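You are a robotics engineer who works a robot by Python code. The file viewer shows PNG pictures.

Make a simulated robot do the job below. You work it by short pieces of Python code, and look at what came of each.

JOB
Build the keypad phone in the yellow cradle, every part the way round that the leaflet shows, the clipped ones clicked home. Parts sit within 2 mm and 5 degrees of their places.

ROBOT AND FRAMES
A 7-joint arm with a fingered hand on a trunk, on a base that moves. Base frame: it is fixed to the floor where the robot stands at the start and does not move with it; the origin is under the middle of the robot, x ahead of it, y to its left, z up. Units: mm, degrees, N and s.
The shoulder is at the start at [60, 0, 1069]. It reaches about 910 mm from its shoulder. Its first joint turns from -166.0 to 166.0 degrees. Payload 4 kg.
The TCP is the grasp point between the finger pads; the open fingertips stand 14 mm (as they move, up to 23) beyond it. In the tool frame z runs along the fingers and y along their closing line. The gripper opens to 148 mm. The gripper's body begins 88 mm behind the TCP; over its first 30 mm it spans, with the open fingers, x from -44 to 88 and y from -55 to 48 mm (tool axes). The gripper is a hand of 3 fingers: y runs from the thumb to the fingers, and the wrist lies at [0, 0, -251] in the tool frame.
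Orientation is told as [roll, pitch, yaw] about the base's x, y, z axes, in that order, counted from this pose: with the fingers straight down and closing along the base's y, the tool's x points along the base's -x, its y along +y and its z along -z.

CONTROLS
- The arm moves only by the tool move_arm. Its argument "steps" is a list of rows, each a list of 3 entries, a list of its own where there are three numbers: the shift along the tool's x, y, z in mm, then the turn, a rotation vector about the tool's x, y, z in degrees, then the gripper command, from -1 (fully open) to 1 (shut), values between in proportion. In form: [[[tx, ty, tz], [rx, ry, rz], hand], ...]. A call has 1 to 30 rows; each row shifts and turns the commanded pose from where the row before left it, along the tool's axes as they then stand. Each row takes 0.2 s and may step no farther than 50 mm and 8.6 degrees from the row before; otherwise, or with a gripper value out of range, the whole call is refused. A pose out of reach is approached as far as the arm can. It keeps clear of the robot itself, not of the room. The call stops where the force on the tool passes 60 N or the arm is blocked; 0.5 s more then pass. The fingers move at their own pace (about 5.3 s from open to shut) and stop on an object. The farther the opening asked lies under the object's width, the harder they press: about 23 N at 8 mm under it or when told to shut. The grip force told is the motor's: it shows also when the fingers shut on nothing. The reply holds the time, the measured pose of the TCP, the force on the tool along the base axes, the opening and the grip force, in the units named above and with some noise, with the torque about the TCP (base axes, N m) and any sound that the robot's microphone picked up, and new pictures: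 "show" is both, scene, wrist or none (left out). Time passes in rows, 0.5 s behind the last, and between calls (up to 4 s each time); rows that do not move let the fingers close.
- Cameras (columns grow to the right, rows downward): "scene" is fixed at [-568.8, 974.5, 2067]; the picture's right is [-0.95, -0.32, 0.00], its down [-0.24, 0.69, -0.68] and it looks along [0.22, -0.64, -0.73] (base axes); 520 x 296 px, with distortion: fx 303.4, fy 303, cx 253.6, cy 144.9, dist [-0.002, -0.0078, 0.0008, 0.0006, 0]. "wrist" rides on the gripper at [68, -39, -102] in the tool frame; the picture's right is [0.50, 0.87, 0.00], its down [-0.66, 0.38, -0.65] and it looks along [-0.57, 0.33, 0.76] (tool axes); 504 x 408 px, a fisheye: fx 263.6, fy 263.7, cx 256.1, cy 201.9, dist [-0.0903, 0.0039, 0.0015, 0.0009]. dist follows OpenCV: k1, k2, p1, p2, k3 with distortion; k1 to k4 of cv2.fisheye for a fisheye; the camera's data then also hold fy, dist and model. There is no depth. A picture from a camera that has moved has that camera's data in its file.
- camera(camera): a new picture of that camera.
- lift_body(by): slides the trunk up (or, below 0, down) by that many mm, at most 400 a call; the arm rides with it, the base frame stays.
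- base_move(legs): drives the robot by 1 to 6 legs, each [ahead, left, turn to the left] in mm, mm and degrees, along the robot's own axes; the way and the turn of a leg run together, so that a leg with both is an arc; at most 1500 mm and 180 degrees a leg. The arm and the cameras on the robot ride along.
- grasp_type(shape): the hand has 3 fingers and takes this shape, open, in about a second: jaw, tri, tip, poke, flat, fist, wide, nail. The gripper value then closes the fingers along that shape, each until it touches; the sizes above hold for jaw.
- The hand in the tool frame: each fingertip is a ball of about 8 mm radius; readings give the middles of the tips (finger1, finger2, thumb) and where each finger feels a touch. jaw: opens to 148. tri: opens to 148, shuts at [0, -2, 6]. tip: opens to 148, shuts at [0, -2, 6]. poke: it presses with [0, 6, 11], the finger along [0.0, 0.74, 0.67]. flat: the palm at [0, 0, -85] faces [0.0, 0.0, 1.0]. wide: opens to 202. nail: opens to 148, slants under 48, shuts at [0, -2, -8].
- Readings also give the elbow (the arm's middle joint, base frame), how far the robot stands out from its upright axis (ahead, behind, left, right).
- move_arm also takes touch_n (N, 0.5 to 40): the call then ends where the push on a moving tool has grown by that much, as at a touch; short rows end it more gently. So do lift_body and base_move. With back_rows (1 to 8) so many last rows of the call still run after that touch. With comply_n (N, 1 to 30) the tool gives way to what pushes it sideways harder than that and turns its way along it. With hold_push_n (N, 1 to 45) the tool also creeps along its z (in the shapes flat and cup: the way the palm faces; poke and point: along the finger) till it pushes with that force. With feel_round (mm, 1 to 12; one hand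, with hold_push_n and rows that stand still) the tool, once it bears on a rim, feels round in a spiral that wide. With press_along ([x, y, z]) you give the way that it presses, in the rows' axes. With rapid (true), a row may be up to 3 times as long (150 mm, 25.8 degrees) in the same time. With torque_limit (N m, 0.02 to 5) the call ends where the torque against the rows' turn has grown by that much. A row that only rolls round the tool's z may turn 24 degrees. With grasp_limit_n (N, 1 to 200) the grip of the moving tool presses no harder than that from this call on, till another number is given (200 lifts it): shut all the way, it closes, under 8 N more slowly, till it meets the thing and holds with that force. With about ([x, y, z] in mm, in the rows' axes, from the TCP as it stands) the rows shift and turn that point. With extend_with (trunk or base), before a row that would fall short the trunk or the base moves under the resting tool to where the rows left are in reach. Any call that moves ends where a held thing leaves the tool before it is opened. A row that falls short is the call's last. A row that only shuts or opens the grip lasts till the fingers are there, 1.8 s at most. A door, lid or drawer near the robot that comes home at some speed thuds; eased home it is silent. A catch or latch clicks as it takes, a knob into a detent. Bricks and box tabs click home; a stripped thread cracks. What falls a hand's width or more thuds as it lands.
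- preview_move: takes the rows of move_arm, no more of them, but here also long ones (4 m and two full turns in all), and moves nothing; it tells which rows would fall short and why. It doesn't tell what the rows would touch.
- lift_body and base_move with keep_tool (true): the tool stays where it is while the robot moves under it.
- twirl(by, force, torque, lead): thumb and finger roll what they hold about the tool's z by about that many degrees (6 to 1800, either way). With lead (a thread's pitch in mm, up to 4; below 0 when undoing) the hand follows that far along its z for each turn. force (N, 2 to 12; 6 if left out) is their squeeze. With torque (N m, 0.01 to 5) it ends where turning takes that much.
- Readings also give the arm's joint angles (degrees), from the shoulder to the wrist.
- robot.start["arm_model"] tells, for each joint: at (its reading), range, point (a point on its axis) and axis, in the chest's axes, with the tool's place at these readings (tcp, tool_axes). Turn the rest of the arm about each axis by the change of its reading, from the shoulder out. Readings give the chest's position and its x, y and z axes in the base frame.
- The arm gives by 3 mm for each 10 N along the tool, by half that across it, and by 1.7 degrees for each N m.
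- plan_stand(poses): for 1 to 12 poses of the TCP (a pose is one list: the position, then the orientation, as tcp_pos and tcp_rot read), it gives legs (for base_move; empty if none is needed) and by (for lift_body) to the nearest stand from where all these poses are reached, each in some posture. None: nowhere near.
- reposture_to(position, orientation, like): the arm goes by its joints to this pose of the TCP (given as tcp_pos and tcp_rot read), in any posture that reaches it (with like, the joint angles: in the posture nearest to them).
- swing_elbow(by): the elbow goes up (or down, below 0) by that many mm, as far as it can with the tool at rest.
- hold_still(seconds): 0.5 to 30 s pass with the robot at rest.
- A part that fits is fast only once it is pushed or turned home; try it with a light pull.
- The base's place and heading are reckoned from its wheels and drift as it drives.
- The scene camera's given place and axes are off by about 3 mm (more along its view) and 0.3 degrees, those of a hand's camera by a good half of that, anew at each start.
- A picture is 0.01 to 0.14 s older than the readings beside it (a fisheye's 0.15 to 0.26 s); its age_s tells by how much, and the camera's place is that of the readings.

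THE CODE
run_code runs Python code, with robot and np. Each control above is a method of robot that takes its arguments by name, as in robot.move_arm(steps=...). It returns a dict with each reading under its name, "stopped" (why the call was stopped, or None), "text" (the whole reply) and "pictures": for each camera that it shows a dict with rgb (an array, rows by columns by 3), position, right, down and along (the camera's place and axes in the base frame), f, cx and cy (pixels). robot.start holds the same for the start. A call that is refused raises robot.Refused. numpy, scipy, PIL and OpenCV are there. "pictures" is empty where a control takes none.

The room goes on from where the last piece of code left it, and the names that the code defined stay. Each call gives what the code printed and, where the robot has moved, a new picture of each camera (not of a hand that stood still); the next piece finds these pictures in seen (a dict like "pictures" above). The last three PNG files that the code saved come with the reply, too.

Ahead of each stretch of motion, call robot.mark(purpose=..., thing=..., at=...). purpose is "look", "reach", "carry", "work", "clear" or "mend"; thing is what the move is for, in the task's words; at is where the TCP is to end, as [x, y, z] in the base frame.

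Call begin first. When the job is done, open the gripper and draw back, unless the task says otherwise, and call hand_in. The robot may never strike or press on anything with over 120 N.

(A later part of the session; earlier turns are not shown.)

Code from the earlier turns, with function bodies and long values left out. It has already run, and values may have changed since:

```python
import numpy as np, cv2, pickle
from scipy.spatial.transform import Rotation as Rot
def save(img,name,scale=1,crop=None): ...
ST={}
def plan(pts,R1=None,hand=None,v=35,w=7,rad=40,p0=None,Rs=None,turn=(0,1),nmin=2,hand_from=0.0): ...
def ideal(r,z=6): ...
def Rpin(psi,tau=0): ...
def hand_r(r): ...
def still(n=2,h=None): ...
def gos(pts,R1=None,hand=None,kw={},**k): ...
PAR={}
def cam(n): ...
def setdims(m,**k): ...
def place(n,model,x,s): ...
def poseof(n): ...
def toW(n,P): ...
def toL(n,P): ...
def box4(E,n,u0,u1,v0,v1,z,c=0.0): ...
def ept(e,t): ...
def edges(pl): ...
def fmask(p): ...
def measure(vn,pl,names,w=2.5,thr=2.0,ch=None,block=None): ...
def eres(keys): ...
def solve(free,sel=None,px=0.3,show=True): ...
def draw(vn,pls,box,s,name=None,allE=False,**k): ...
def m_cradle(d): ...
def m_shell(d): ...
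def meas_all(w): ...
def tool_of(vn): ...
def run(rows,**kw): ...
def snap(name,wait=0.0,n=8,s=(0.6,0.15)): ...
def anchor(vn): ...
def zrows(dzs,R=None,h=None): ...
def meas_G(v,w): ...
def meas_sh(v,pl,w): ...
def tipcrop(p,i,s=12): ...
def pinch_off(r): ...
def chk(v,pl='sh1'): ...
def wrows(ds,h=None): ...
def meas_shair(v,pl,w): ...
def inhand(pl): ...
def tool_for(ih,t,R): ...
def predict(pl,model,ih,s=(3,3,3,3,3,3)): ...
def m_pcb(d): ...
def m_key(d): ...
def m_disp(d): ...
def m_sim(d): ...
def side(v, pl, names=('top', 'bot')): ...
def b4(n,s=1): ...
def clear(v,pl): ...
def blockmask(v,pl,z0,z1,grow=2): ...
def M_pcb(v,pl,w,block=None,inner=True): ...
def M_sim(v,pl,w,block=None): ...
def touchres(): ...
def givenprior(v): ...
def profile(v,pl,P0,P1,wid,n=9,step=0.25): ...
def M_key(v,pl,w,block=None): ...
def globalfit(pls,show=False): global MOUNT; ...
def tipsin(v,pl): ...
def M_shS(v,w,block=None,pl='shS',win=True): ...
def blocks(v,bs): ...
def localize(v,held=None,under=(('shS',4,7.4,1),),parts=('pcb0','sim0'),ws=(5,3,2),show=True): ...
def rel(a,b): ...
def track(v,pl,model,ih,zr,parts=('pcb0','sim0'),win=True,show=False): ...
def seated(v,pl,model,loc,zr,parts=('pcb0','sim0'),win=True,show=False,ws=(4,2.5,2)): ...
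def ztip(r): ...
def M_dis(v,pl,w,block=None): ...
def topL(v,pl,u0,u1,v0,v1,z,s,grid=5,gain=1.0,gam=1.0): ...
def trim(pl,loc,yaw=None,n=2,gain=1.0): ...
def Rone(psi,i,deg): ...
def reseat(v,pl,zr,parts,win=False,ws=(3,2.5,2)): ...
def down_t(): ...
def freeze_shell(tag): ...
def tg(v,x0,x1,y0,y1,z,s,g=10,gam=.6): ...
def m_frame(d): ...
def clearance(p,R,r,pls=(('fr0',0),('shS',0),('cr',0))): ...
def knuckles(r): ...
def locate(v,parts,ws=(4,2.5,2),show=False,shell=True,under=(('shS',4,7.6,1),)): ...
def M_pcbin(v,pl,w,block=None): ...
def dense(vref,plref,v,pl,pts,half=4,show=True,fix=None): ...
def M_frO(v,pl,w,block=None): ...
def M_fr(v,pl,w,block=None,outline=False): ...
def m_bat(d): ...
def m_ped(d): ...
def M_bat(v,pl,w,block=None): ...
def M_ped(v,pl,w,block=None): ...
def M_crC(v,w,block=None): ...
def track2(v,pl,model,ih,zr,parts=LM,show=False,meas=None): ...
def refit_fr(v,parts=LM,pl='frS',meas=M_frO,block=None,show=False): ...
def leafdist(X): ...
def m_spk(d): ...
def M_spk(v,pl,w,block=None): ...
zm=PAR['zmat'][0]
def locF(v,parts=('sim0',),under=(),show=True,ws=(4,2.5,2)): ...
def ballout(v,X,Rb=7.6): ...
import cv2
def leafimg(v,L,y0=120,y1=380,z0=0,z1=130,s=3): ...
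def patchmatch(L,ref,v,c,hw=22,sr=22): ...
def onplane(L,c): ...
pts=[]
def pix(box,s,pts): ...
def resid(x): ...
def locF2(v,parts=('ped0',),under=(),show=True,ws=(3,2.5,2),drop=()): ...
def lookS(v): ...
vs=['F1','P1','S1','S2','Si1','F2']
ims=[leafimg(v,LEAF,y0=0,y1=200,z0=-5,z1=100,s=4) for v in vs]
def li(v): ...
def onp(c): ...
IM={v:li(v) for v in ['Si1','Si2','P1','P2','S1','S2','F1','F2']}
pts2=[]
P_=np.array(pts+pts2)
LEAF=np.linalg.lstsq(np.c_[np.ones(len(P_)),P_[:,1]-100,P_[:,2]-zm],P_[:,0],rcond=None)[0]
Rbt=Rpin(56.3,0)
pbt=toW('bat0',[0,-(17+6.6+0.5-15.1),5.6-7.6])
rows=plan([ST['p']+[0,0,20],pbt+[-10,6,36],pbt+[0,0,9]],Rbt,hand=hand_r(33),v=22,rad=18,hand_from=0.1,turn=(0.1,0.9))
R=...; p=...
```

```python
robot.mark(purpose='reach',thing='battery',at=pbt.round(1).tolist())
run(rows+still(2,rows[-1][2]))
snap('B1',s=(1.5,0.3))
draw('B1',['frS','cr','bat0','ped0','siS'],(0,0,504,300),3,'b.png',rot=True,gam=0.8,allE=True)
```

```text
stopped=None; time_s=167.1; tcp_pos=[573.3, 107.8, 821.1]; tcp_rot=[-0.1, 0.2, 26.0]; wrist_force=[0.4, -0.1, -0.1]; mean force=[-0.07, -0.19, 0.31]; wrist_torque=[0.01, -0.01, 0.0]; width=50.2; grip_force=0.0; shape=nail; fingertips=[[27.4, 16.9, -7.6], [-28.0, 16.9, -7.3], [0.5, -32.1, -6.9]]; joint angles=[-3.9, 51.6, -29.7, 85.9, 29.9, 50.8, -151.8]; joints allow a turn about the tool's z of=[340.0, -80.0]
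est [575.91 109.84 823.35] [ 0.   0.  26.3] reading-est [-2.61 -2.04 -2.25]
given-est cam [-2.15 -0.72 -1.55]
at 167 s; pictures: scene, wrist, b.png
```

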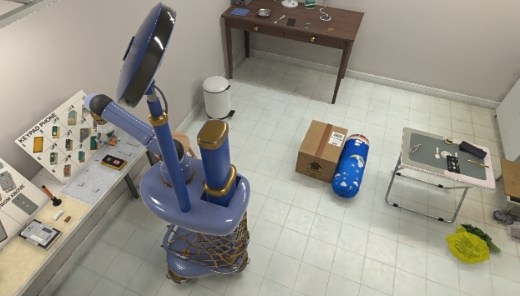

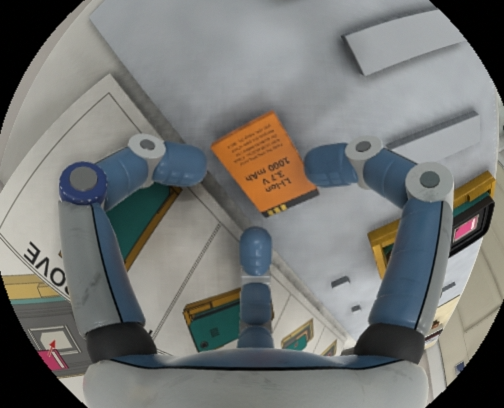

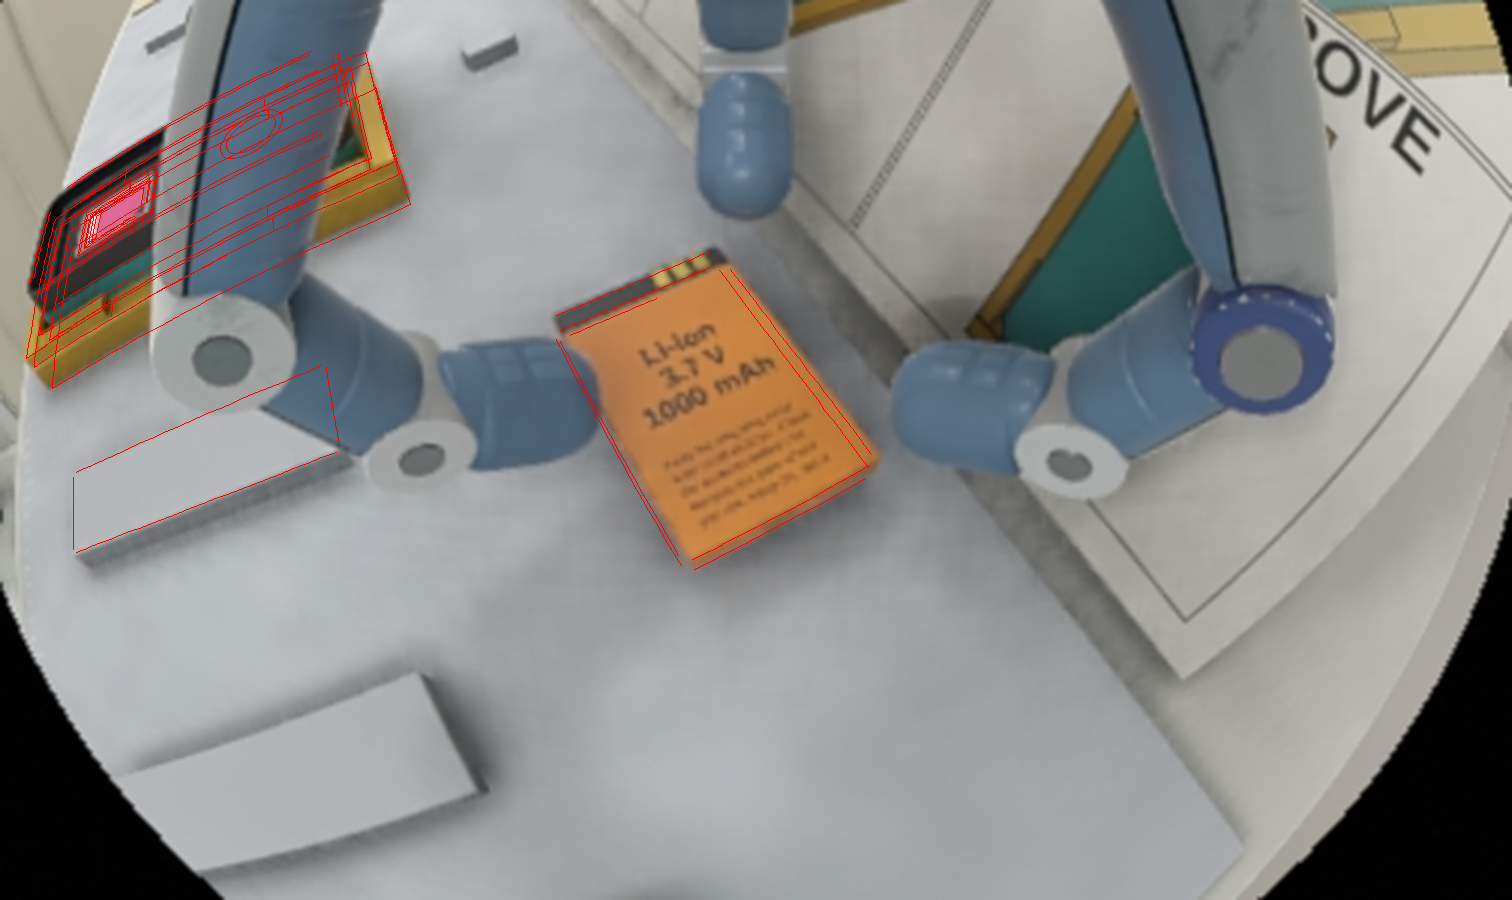

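```python
def M_bat2(v,pl,w,block=None):
    M_bat(v,pl,w,block); measure(v,pl,[('top+u',1)],w,thr=8,block=block)
def locB(v,ws=(5,3,2)):
    for w in ws:
        M_bat2(v,'bat0',w); M_ped(v,'ped0',w); M_crC(v,w,blocks(v,[('shS',4,15.1,1)]))
        solve(['v:'+v],lambda k:k[0]==v and k[1] in('bat0','ped0','cr'),show=w==2,px=0.3 if w<4 else 1.0)
    anchor(v)
locB('B1'); tipsin('B1','bat0'); print(toL('bat0',ST['p']))
place('batA','bat',PAR['p:bat0'].copy(),(1,1,0.4,1,1e-3,1e-3))
for w in (3,2): M_bat2('B1','batA',w); solve(['p:batA'],lambda k:k[:2]==('B1','batA'),show=w==2)
rel('batA','bat0'); print(toL('batA',ST['p']))
draw('B1',['cr','batA','ped0'],(180,80,504,290),4.5,'b.png',rot=True,gam=0.8)
```

```text
median |r| 0.18 px, n 167
   v:B1 [ 2.25 -0.1  -0.09  0.28 -0.64  0.32] +- [0.21 0.35 0.19 0.14 0.09 0.04]
   off: [(('B1', 'bat0', 'top-v'), 23, -0.51), (('B1', 'bat0', 'st-u'), 8, -0.6), (('B1', 'cr', 'woNR'), 3, 0.49)]
anchor shift [-1.08 -0.05 -0.36] [-0.38 -0.08 -0.66]
tips [[1.3, 24.3, 14.2], [28.4, -24.1, 13.8], [-28.3, -23.2, 13.8]] touch []
[-0.11497705 -7.92735136  6.63708597]
median |r| 0.36 px, n 110
   p:batA [566.98 110.41  11.85  86.45  -0.     0.  ] +- [0.07 0.08 0.15 0.18 0.   0.  ]
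   off: [(('B1', 'batA', 'bot-u'), 19, 0.35), (('B1', 'batA', 'top-v'), 23, -0.62), (('B1', 'batA', 'st-u'), 8, -0.6), (('B1', 'batA', 'top+v'), 12, 0.53)]
batA in bat0 [-0.01 -0.05  0.04] yaw,pitch,roll [ 0.12 -0.    0.  ]
[-0.1205443  -7.88025874  6.59800805]
at 167 s; pictures: b.png
```

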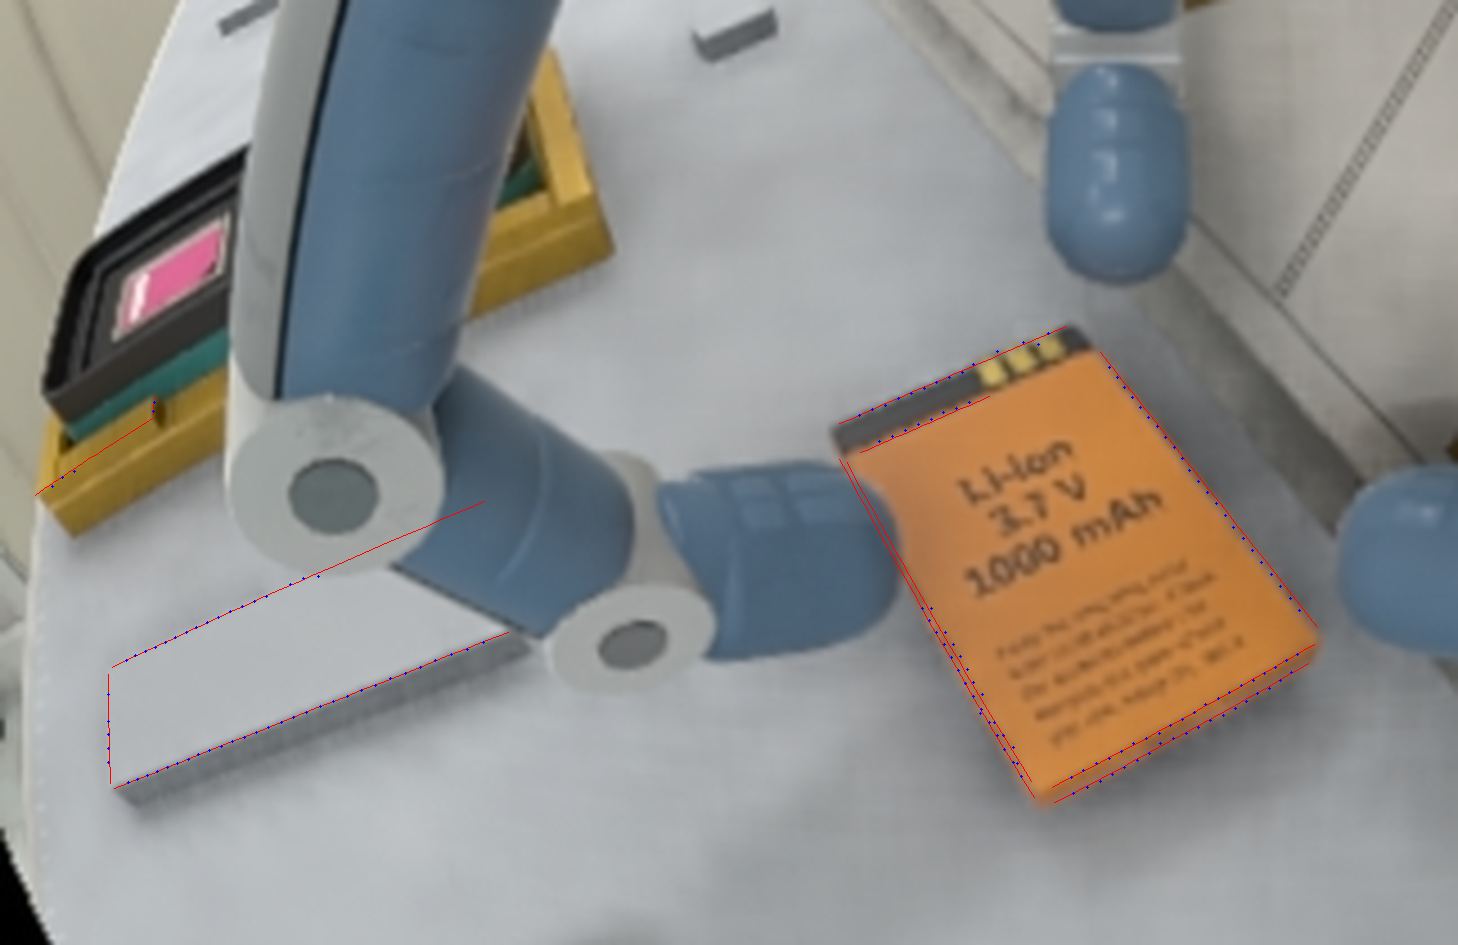

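```python
pbt=toW('bat0',[0,-8.75,-2.1]); print(pbt-ST['p'])
run(plan([pbt],Rbt,v=3,nmin=3)+still(2),touch_n=2.5)
snap('B2',s=(1.0,0.3)); locB('B2'); tipsin('B2','bat0'); print(toL('bat0',ST['p']))
draw('B2',['cr','bat0','ped0'],(160,80,420,290),4.5,'b.png',rot=True,gam=0.8)
```

```text
[ 0.82832536  0.06203124 -8.73708595]
stopped=None; time_s=168.9; tcp_pos=[573.9, 107.5, 812.4]; tcp_rot=[0.5, 0.1, 26.5]; wrist_force=[0.8, -0.6, -0.3]; mean force=[0.0, 0.19, 0.28]; wrist_torque=[-0.04, -0.01, -0.02]; width=50.2; grip_force=0.1; shape=nail; fingertips=[[27.4, 16.9, -7.6], [-28.0, 16.9, -7.3], [0.5, -32.1, -6.9]]; joint angles=[-3.1, 52.6, -28.8, 85.4, 30.2, 50.4, -152.6]; joints allow a turn about the tool's z of=[340.0, -80.0]
est [575.66 109.86 814.25] [ 0.   0.  26.3] reading-est [-1.76 -2.36 -1.85]
given-est cam [-1.1  -2.63 -1.35]
median |r| 0.26 px, n 163
   v:B2 [-0.08 -0.27 -0.5   0.17 -0.1   0.15] +- [0.19 0.32 0.18 0.14 0.09 0.04]
   off: [(('B2', 'bat0', 'bot-u'), 20, 0.43), (('B2', 'bat0', 'top-v'), 23, -0.51), (('B2', 'bat0', 'st-u'), 8, -0.56), (('B2', 'cr', 'woNR'), 3, 0.53), (('B2', 'cr', 'etNR'), 2, -0.36)]
anchor shift [-0.22 -0.86 -0.03] [-0.14  0.11 -0.18]
tips [[0.2, 23.6, 5.5], [27.7, -24.5, 5.1], [-29.0, -24.1, 4.8]] touch []
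[-0.8695344  -8.58220756 -2.13208804]
at 169 s; pictures: scene, wrist, b.png
```

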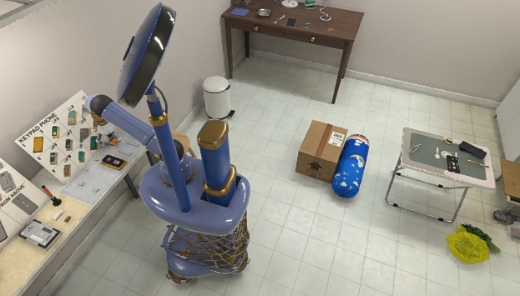

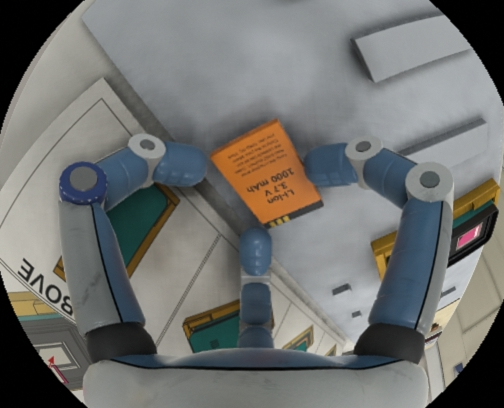

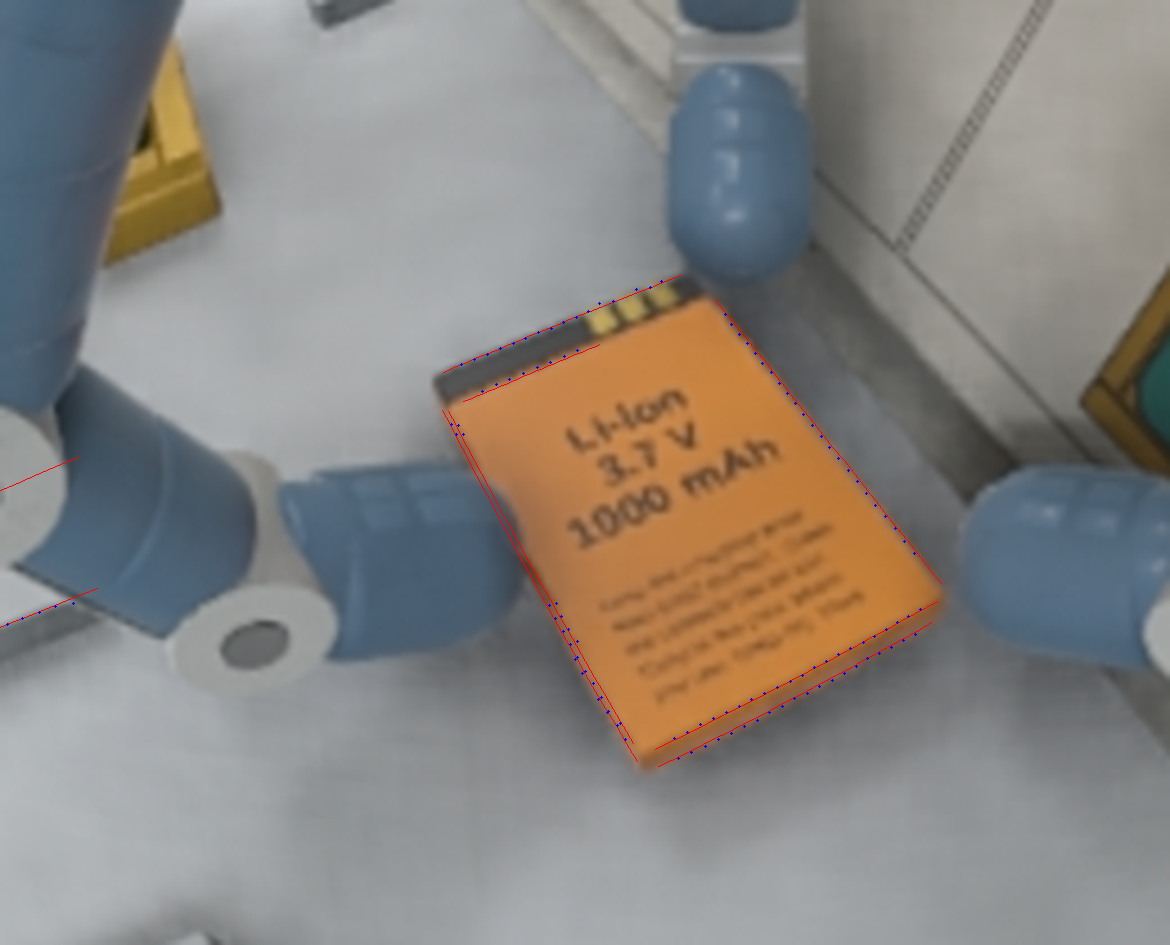

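```python
Rb0=poseof('bat0')[1]
run(wrows([Rb0@np.array([0.7,-0.1,0])])+still(1)+still(6,hand_r(27.0)),grasp_limit_n=4.5)
snap('B3',s=(1.0,0.2))
for w in (3,2):
    M_ped('B3','ped0',w); M_crC('B3',w,blocks('B3',[('shS',4,15.1,1)])); solve(['v:B3'],lambda k:k[0]=='B3',show=w==2)
anchor('B3')
place('batH','bat',PAR['p:bat0'].copy(),(2,2,0.5,3,1,1))
for w in (4,3,2): M_bat2('B3','batH',w); solve(['p:batH'],lambda k:k[:2]==('B3','batH'),show=w==2)
rel('batH','bat0'); tipsin('B3','batH')
draw('B3',['cr','batH','ped0'],(160,80,420,290),4.5,'b.png',rot=True,gam=0.8)
```

```text
stopped=None; time_s=171.0; tcp_pos=[574.0, 107.7, 812.7]; tcp_rot=[0.5, 0.2, 26.5]; wrist_force=[-0.2, -0.6, 1.6]; mean force=[0.29, 0.08, 0.86]; wrist_torque=[0.02, 0.05, -0.01]; width=41.7; grip_force=4.5; shape=nail; fingertips=[[25.7, 15.0, -8.0], [-22.9, 10.7, -8.8], [-0.1, -30.5, -8.5]]; touch=[[21.2, 13.2, -1.0], [-17.3, 12.1, -0.4], [4.8, -24.9, -0.4]]; joint angles=[-3.1, 52.6, -28.8, 85.3, 30.2, 50.5, -152.6]; joints allow a turn about the tool's z of=[340.0, -80.0]
est [575.59 109.69 814.22] [-0.07  0.16 26.12] reading-est [-1.59 -1.99 -1.52]
given-est cam [-0.92 -2.74 -1.36]
median |r| 0.06 px, n 51
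   v:B3 [-1.02 -0.24 -0.5  -0.06  0.08  0.11] +- [0.58 0.51 0.61 0.17 0.17 0.11]
   off: []
anchor shift [ 0.47 -0.8   0.29] [ 0.12  0.08 -0.04]
median |r| 0.35 px, n 103
   p:batH [567.7  110.02  11.95  86.52  -0.6   -1.74] +- [0.08 0.12 0.21 0.17 0.25 0.39]
   off: [(('B3', 'batH', 'bot-u'), 20, 0.44), (('B3', 'batH', 'top+v'), 10, -1.34), (('B3', 'batH', 'top+u'), 14, 0.43)]
batH in bat0 [-0.35 -0.79  0.14] yaw,pitch,roll [ 0.19 -0.6  -1.74]
tips [[-0.2, 21.1, 6.8], [20.1, -23.3, 5.9], [-27.0, -23.8, 6.0]] touch [[0.4, 16.6, -0.4], [18.4, -17.4, -2.3], [-24.7, -16.5, -1.8]]
at 171 s; pictures: scene, wrist, b.png
```

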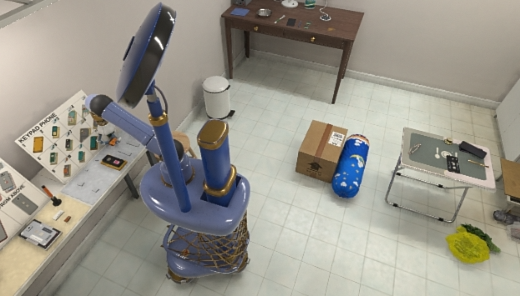

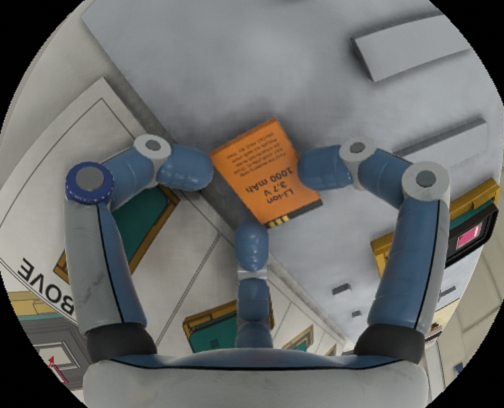

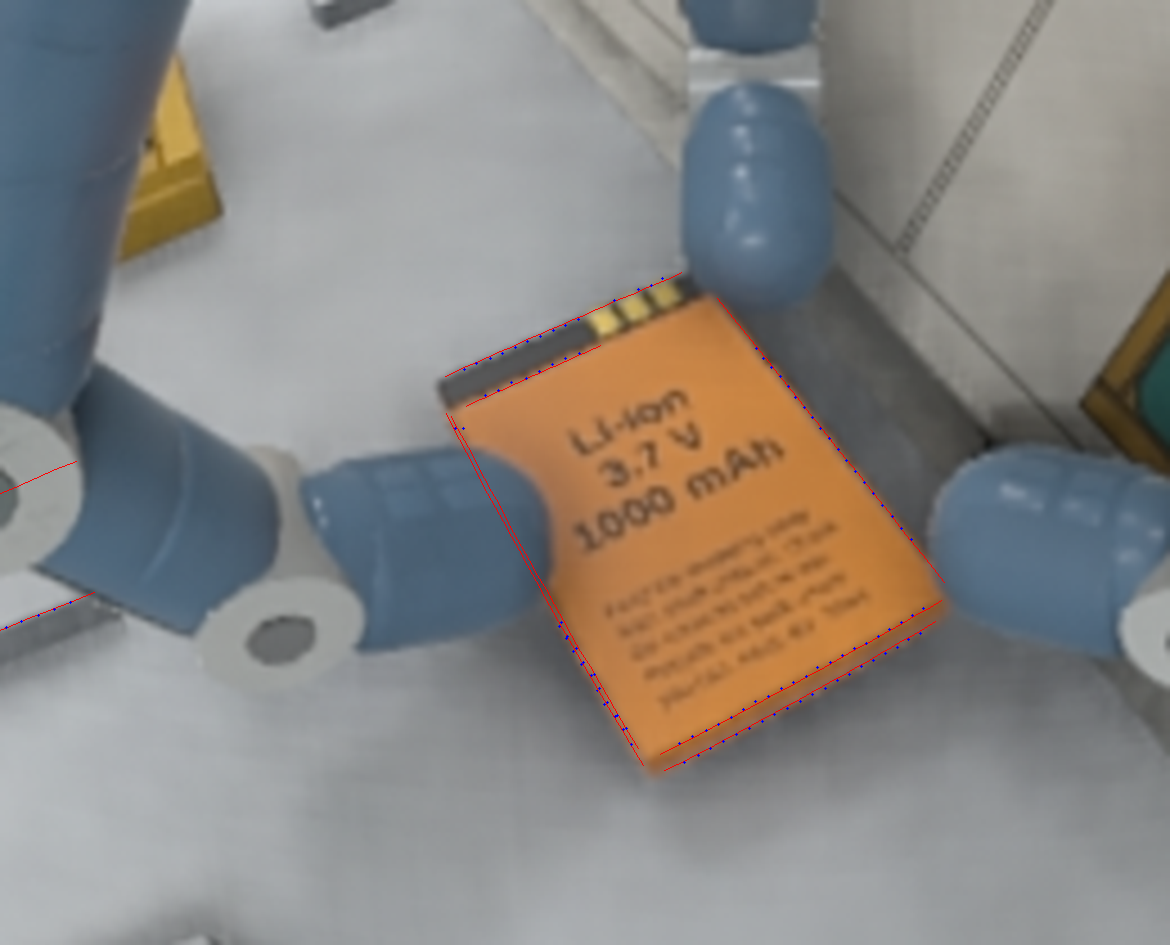

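```python
ihB=inhand('batH'); ub=-19.9
Rf=poseof('frS')[1]
# level in-hand pose (the roll estimate is not reliable)
t_,R_=poseof('batH'); ihB=(ihB[0],ST['R'].T@Rot.from_euler('z',86.5,degrees=True).as_matrix())
pT,RT=tool_for(ihB,toW('frS',[ub,0,9.0+7]),Rf)
robot.mark(purpose='carry',thing='battery',at=(pT-[0,0,7]).round(1).tolist())
run(zrows([1.5,2.5])+still(1))
snap('B4',s=(0.6,0.2)); predict('batH','bat',ihB)
draw('B4',['batH'],(160,80,420,290),4.5,'b.png',rot=True,gam=0.8,allE=True)
```

```text
stopped=None; time_s=171.7; tcp_pos=[574.8, 107.1, 815.4]; tcp_rot=[0.5, 0.1, 26.4]; wrist_force=[-0.5, 0.6, -1.2]; wrist_torque=[0.01, -0.03, -0.02]; width=41.3; grip_force=4.3; shape=nail; fingertips=[[25.7, 15.0, -8.0], [-22.9, 10.7, -8.8], [-0.1, -30.5, -8.5]]; touch=[[21.5, 12.7, -1.1], [-17.4, 13.6, -0.9], [5.2, -24.5, -1.2]]; joint angles=[-3.1, 52.1, -28.9, 85.6, 30.0, 50.6, -152.6]; joints allow a turn about the tool's z of=[340.0, -80.0]
est [576.05 108.89 818.51] [ 0.07  0.18 26.09] reading-est [-1.25 -1.79 -3.11]
given-est cam [-1.38 -1.85 -3.17]
at 172 s; pictures: scene, wrist, b.png
```

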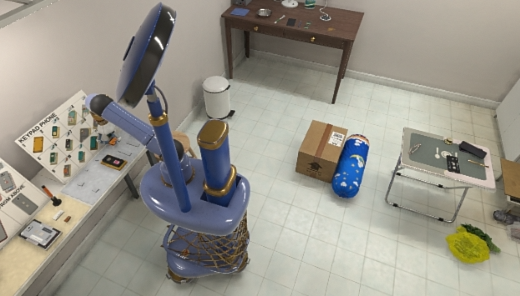

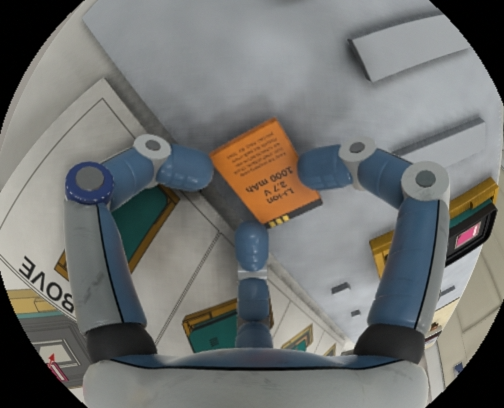

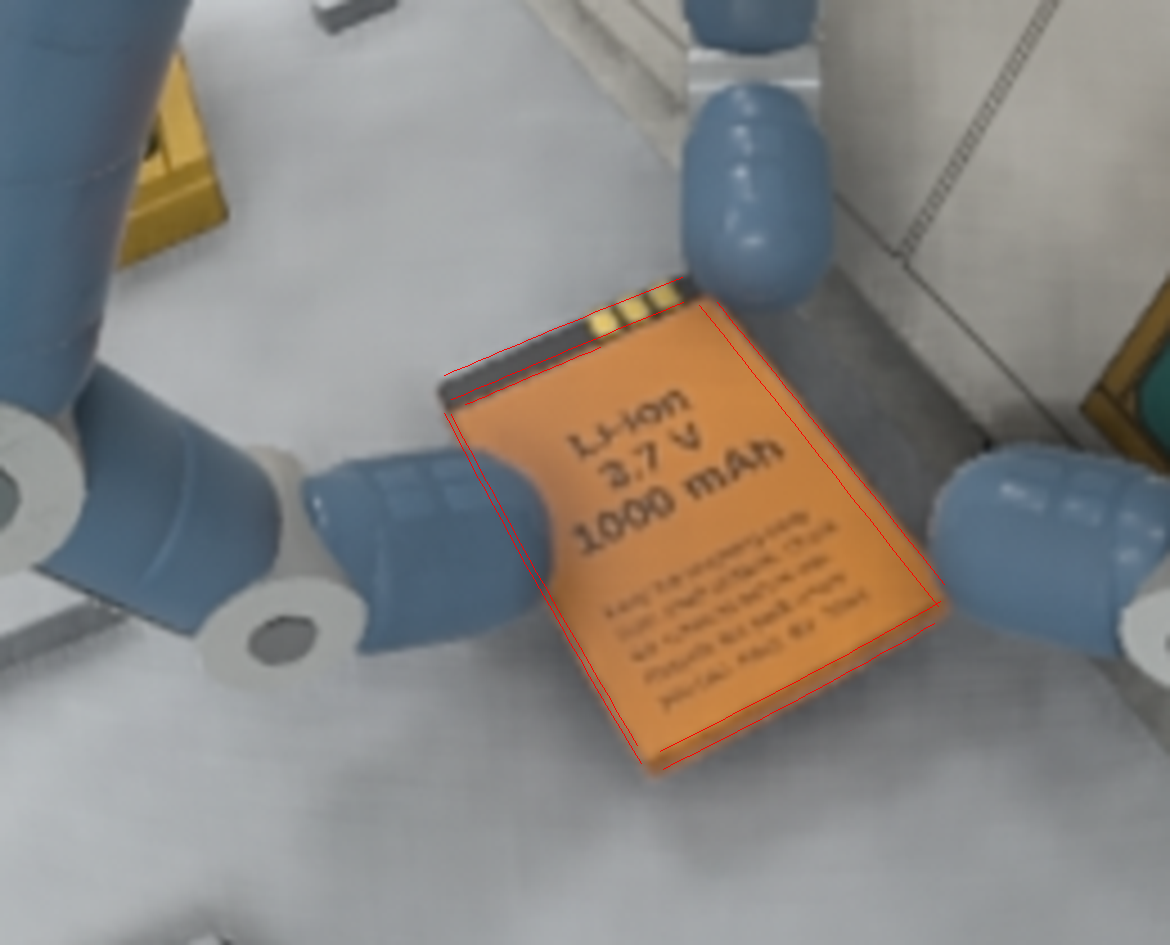

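```python
gos([ST['p']+[-8,4,28],pT+[3,-4,11],pT],RT,v=16,w=7.5,rad=14,turn=(0.08,0.92))
def lookB(v,s=(1,1,0.3,2,0.6,0.6)):
    global ihB
    predict('batH','bat',ihB)
    locF2(v,under=(('batH',-4.5,0,2),),drop=(('cr','top-u'),),ws=(5,3,2))
    predict('batH','bat',ihB,s)
    for w in (3,2):
        M_bat2(v,'batH',w); solve(['p:batH'],lambda k:k[:2]==(v,'batH') and k[2] not in('top+v',),show=w==2)
    rel('batH','frS'); tipsin(v,'frS'); print('ih',inhand('batH')[0].round(2),ihB[0].round(2))
    draw(v,['cr','frS','batH','ped0'],(120,60,420,300),4.5,'b.png',rot=True,gam=0.7)
snap('B5',s=(1.5,0.3)); lookB('B5')
```

```text
stopped=None; time_s=176.0; tcp_pos=[453.8, 225.7, 834.8]; tcp_rot=[0.1, 0.5, -62.9]; wrist_force=[-0.4, 0.6, -0.1]; mean force=[0.39, 0.1, -0.29]; wrist_torque=[-0.01, 0.03, -0.02]; width=41.3; grip_force=4.1; shape=nail; fingertips=[[25.7, 15.0, -8.0], [-22.9, 10.7, -8.8], [-0.1, -30.5, -8.5]]; touch=[[22.0, 13.2, -0.4], [-17.0, 13.4, -0.8], [4.5, -25.3, -1.5]]; joint angles=[-37.2, 40.4, -50.3, 120.0, 48.3, 42.7, -72.2]; joints allow a turn about the tool's z of=[260.0, -200.0]
est [455.96 228.76 836.68] [  0.07   0.18 -63.84] reading-est [-2.16 -3.06 -1.88]
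given-est cam [-2.87 -4.15 -0.04]
median |r| 0.15 px, n 156
   v:B5 [-0.99  0.16  0.82 -0.1   0.37 -0.86] +- [0.18 0.27 0.09 0.1  0.06 0.06]
   off: []
anchor shift [ 0.55 -0.7  -0.38] [-0.29  0.07  0.9 ]
tcp in frS [-19.93  -9.07  13.64]
median |r| 0.33 px, n 85
   p:batH [456.98 236.54  34.22  -2.35  -0.06  -0.83] +- [0.11 0.08 0.18 0.19 0.24 0.41]
   off: [(('B5', 'batH', 'bot-u'), 20, 0.81), (('B5', 'batH', 'top-u'), 21, -0.44), (('B5', 'batH', 'top+u'), 7, -0.71)]
batH in frS [-19.96  -0.58  16.1 ] yaw,pitch,roll [ 1.08 -0.06 -0.83]
tips [[-20.0, 20.7, 21.6], [0.9, -23.4, 22.4], [-46.2, -24.6, 22.2]] touch [[-19.7, 16.6, 14.0], [0.2, -16.9, 14.4], [-44.0, -18.0, 15.2]]
ih [ 7.33  4.27 -2.47] [ 7.01  4.69 -1.95]
at 176 s; pictures: scene, wrist, b.png
```

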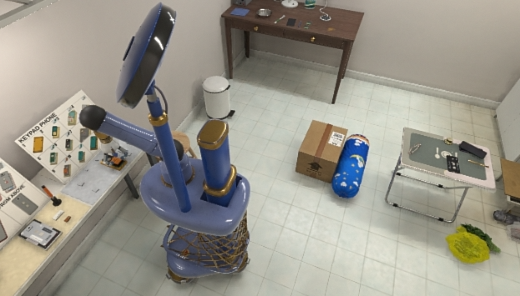

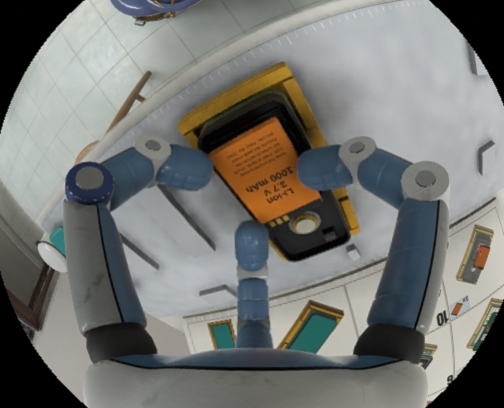

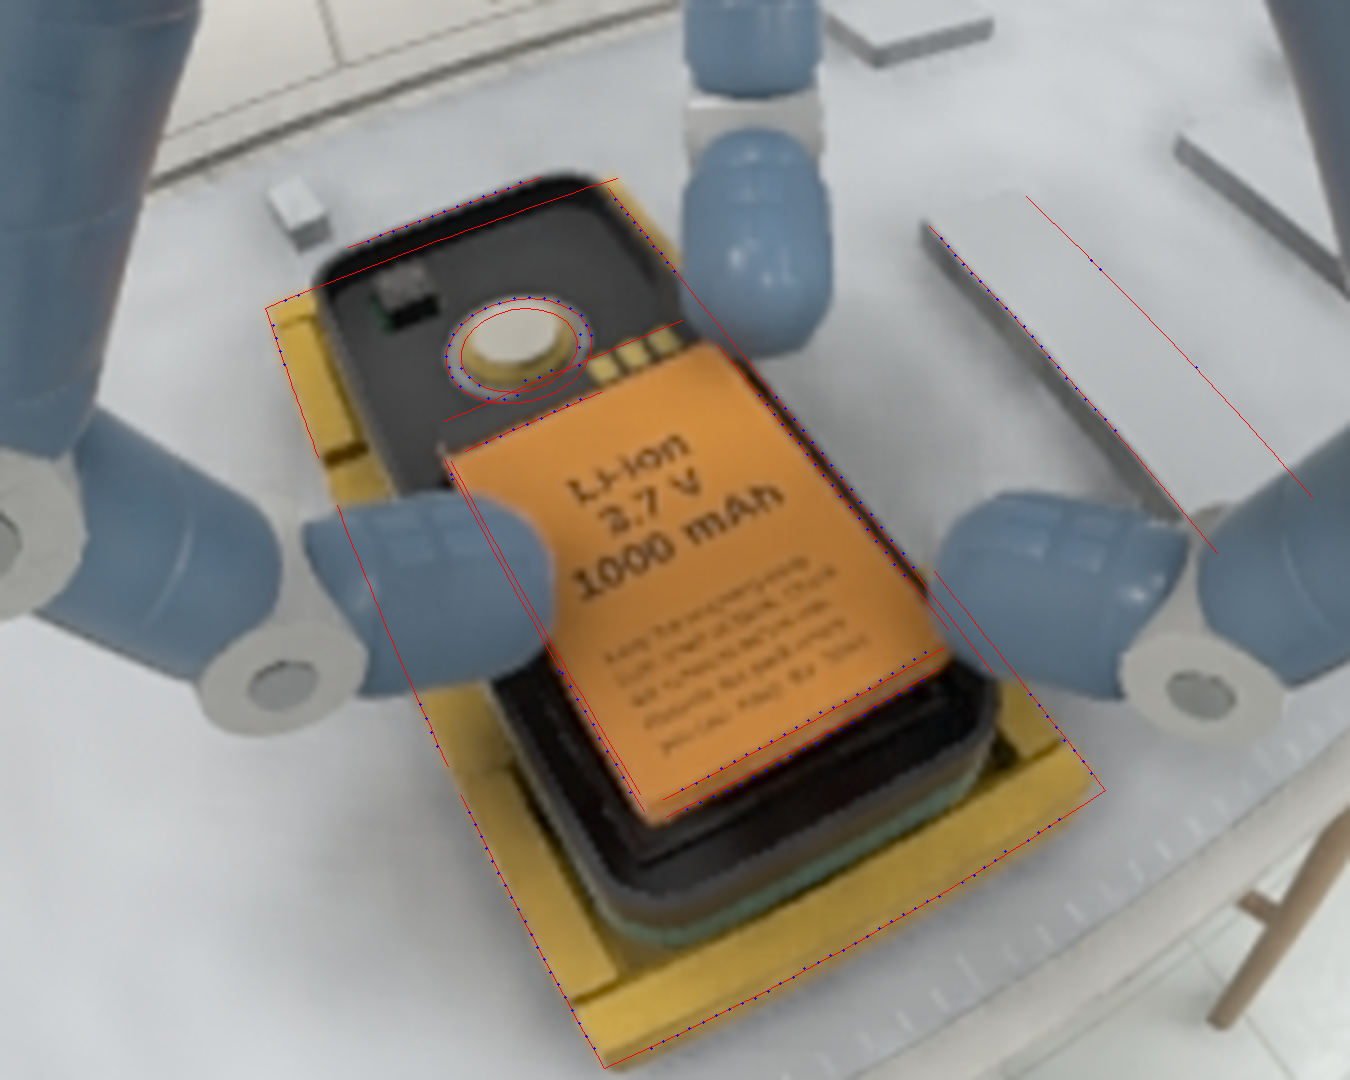

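```python
def fitB(v):
    predict('batH','bat',ihB,(1,1,0.03,2,0.05,0.05))
    for w in (3,2):
        M_bat2(v,'batH',w); solve(['p:batH'],lambda k:k[:2]==(v,'batH') and k[2] not in('top+v','top+u','top-u'),show=w==2)
    rel('batH','frS'); print('ih',inhand('batH')[0].round(2),ihB[0].round(2))
fitB('B5'); ihB=inhand('batH')
pT,RT=tool_for(ihB,toW('frS',[ub,0,11.0]),Rf); print(pT-ST['p'])
run(plan([pT],RT,v=2.0,nmin=3)+still(2))
def lookB(v):
    predict('batH','bat',ihB)
    locF2(v,under=(('batH',-4.5,0,2),),drop=(('frS','ri'),),ws=(5,3,2))
    fitB(v); tipsin(v,'frS')
    draw(v,['cr','frS','batH','ped0'],(170,60,370,270),5,'b.png',rot=True,gam=0.6)
snap('B6'); lookB('B6')
```

```text
median |r| 0.27 px, n 58
   p:batH [456.95 236.28  33.72  -2.96   0.02  -0.29] +- [0.06 0.05 0.03 0.2  0.05 0.05]
   off: [(('B5', 'batH', 'bot-u'), 20, 0.55), (('B5', 'batH', 'st-u'), 8, -0.55)]
batH in frS [-19.98  -0.84  15.6 ] yaw,pitch,roll [ 0.47  0.02 -0.29]
ih [ 7.11  4.13 -1.97] [ 7.01  4.69 -1.95]
[ 0.06103609  0.84909179 -4.63832467]
stopped=None; time_s=177.2; tcp_pos=[452.5, 226.6, 832.4]; tcp_rot=[0.4, 0.8, -63.6]; wrist_force=[-0.2, 0.5, -0.3]; mean force=[0.05, 0.08, -0.18]; wrist_torque=[0.02, -0.03, 0.0]; width=41.3; grip_force=4.4; shape=nail; fingertips=[[25.7, 15.0, -8.0], [-22.9, 10.7, -8.8], [-0.1, -30.5, -8.5]]; touch=[[22.0, 13.5, -1.1], [-16.8, 12.8, -0.8], [4.6, -24.3, -0.7]]; joint angles=[-36.4, 40.8, -49.5, 120.0, 49.1, 42.6, -72.4]; joints allow a turn about the tool's z of=[260.0, -200.0]
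est [456.57 228.91 831.66] [  0.04   0.19 -63.42] reading-est [-4.07 -2.31  0.74]
given-est cam [-2.91 -2.52  0.34]
median |r| 0.18 px, n 166
   v:B6 [-0.74 -0.23  0.17  0.13 -0.03  0.03] +- [0.15 0.22 0.09 0.08 0.06 0.05]
   off: []
anchor shift [-0.69 -0.5  -0.46] [ 0.07  0.11 -0.04]
tcp in frS [-20.58  -8.76   8.54]
median |r| 0.43 px, n 58
   p:batH [456.55 236.48  28.69  -3.49   0.09   0.05] +- [0.06 0.06 0.03 0.23 0.05 0.05]
   off: [(('B6', 'batH', 'bot-u'), 20, 0.49), (('B6', 'batH', 'bot+v'), 11, -0.37), (('B6', 'batH', 'top-v'), 19, 0.41)]
batH in frS [-20.4   -0.66  10.57] yaw,pitch,roll [-0.06  0.09  0.05]
ih [ 6.93  4.2  -1.99] [ 7.11  4.13 -1.97]
tips [[-20.4, 21.0, 16.7], [0.2, -23.3, 17.2], [-46.9, -24.1, 17.1]] touch [[-19.9, 17.0, 9.8], [-1.1, -16.9, 9.2], [-43.9, -16.9, 9.3]]
at 177 s; pictures: scene, wrist, b.png
```

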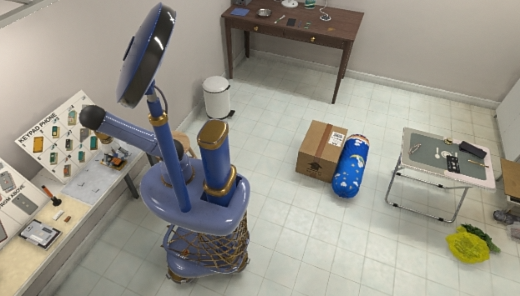

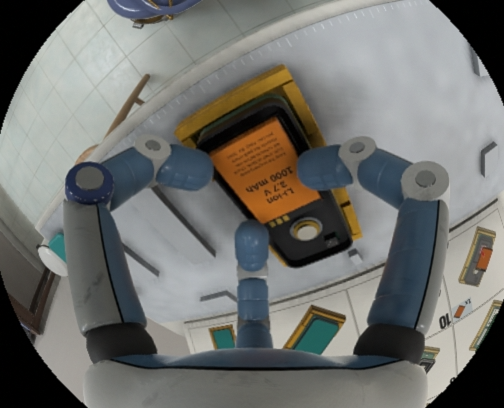

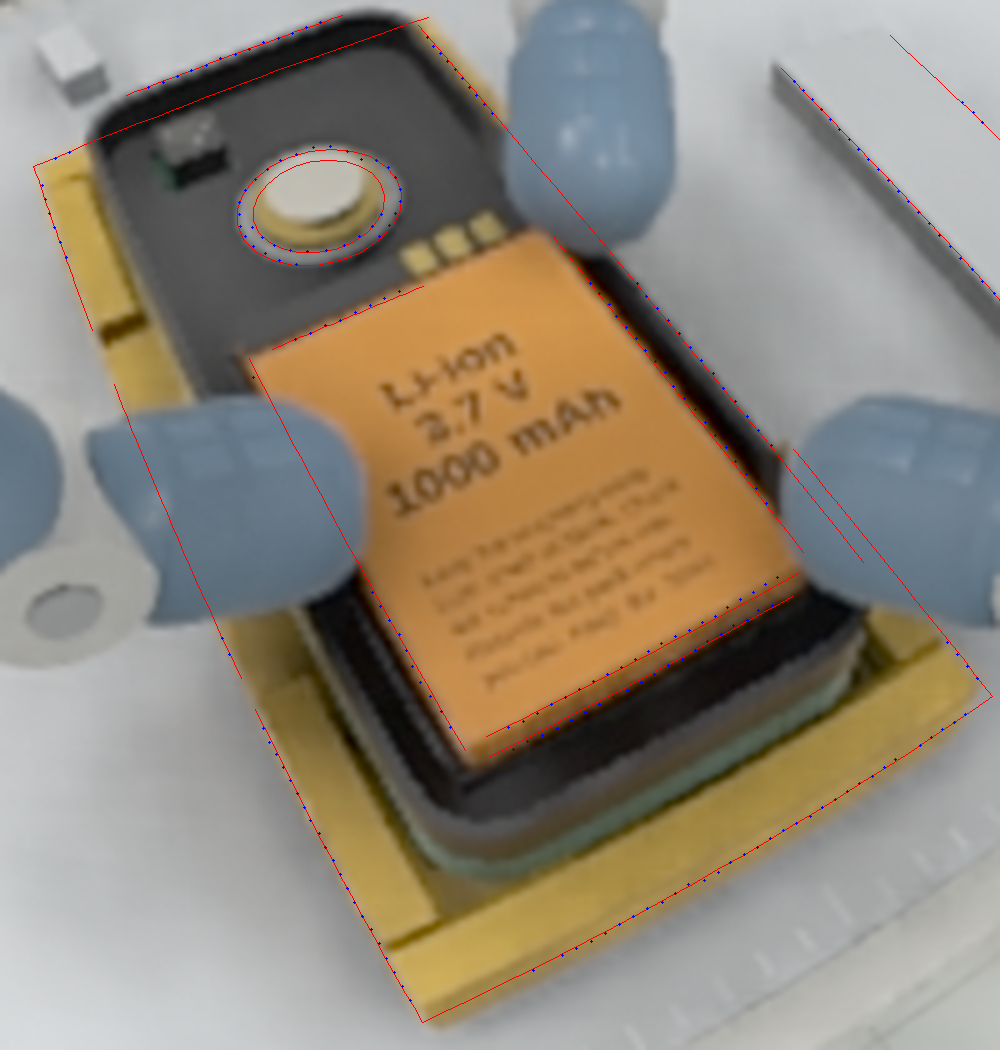

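```python
d=Rf@np.array([0.4,0.55,-1.7])
run(wrows([d*0.6,d*0.4])+still(2))
snap('B7'); lookB('B7')
save(np.hstack([topL('B7','frS',-54,14,-26,26,z,10,gam=0.55,gain=1.1) for z in (3.2,toL('frS',poseof('batH')[0])[2])]),'a.png')
```

```text
stopped=None; time_s=178.1; tcp_pos=[454.4, 228.6, 830.9]; tcp_rot=[0.4, 0.8, -63.6]; wrist_force=[0.0, -0.2, 0.0]; mean force=[-0.33, -0.34, -0.04]; wrist_torque=[0.02, -0.01, 0.0]; width=41.3; grip_force=4.4; shape=nail; fingertips=[[25.7, 15.0, -8.0], [-22.9, 10.7, -8.8], [-0.1, -30.5, -8.5]]; touch=[[22.0, 13.3, -1.3], [-17.2, 12.3, -0.9], [4.6, -25.9, -0.6]]; joint angles=[-36.4, 41.0, -49.2, 119.9, 49.3, 42.5, -72.3]; joints allow a turn about the tool's z of=[260.0, -200.0]
est [456.31 228.94 829.5 ] [ -0.02   0.31 -63.46] reading-est [-1.91 -0.34  1.4 ]
given-est cam [-1.28 -1.56  1.72]
median |r| 0.16 px, n 169
   v:B7 [ 0.65 -0.24 -0.12 -0.04  0.12  0.08] +- [0.16 0.24 0.1  0.09 0.06 0.05]
   off: [(('B7', 'cr', 'woNR'), 2, -0.51), (('B7', 'cr', 'etNL'), 2, -1.65)]
anchor shift [ 0.35  0.88 -0.01] [ 0.1  -0.11  0.02]
tcp in frS [-19.88  -7.3    6.83]
median |r| 0.37 px, n 57
   p:batH [457.34 237.87  26.99  -3.32  -0.01   0.16] +- [0.06 0.06 0.03 0.22 0.05 0.05]
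   off: [(('B7', 'batH', 'bot-u'), 20, 0.69), (('B7', 'batH', 'top-v'), 18, 0.37)]
batH in frS [-19.69   0.77   8.87] yaw,pitch,roll [ 0.11 -0.01  0.16]
ih [ 6.91  4.2  -1.99] [ 7.11  4.13 -1.97]
tips [[-19.7, 22.4, 15.0], [0.8, -21.8, 15.5], [-46.2, -22.7, 15.3]] touch [[-19.4, 18.4, 8.3], [-0.6, -16.1, 7.6], [-44.6, -16.3, 7.4]]
at 178 s; pictures: scene, wrist, b.png, a.png
```

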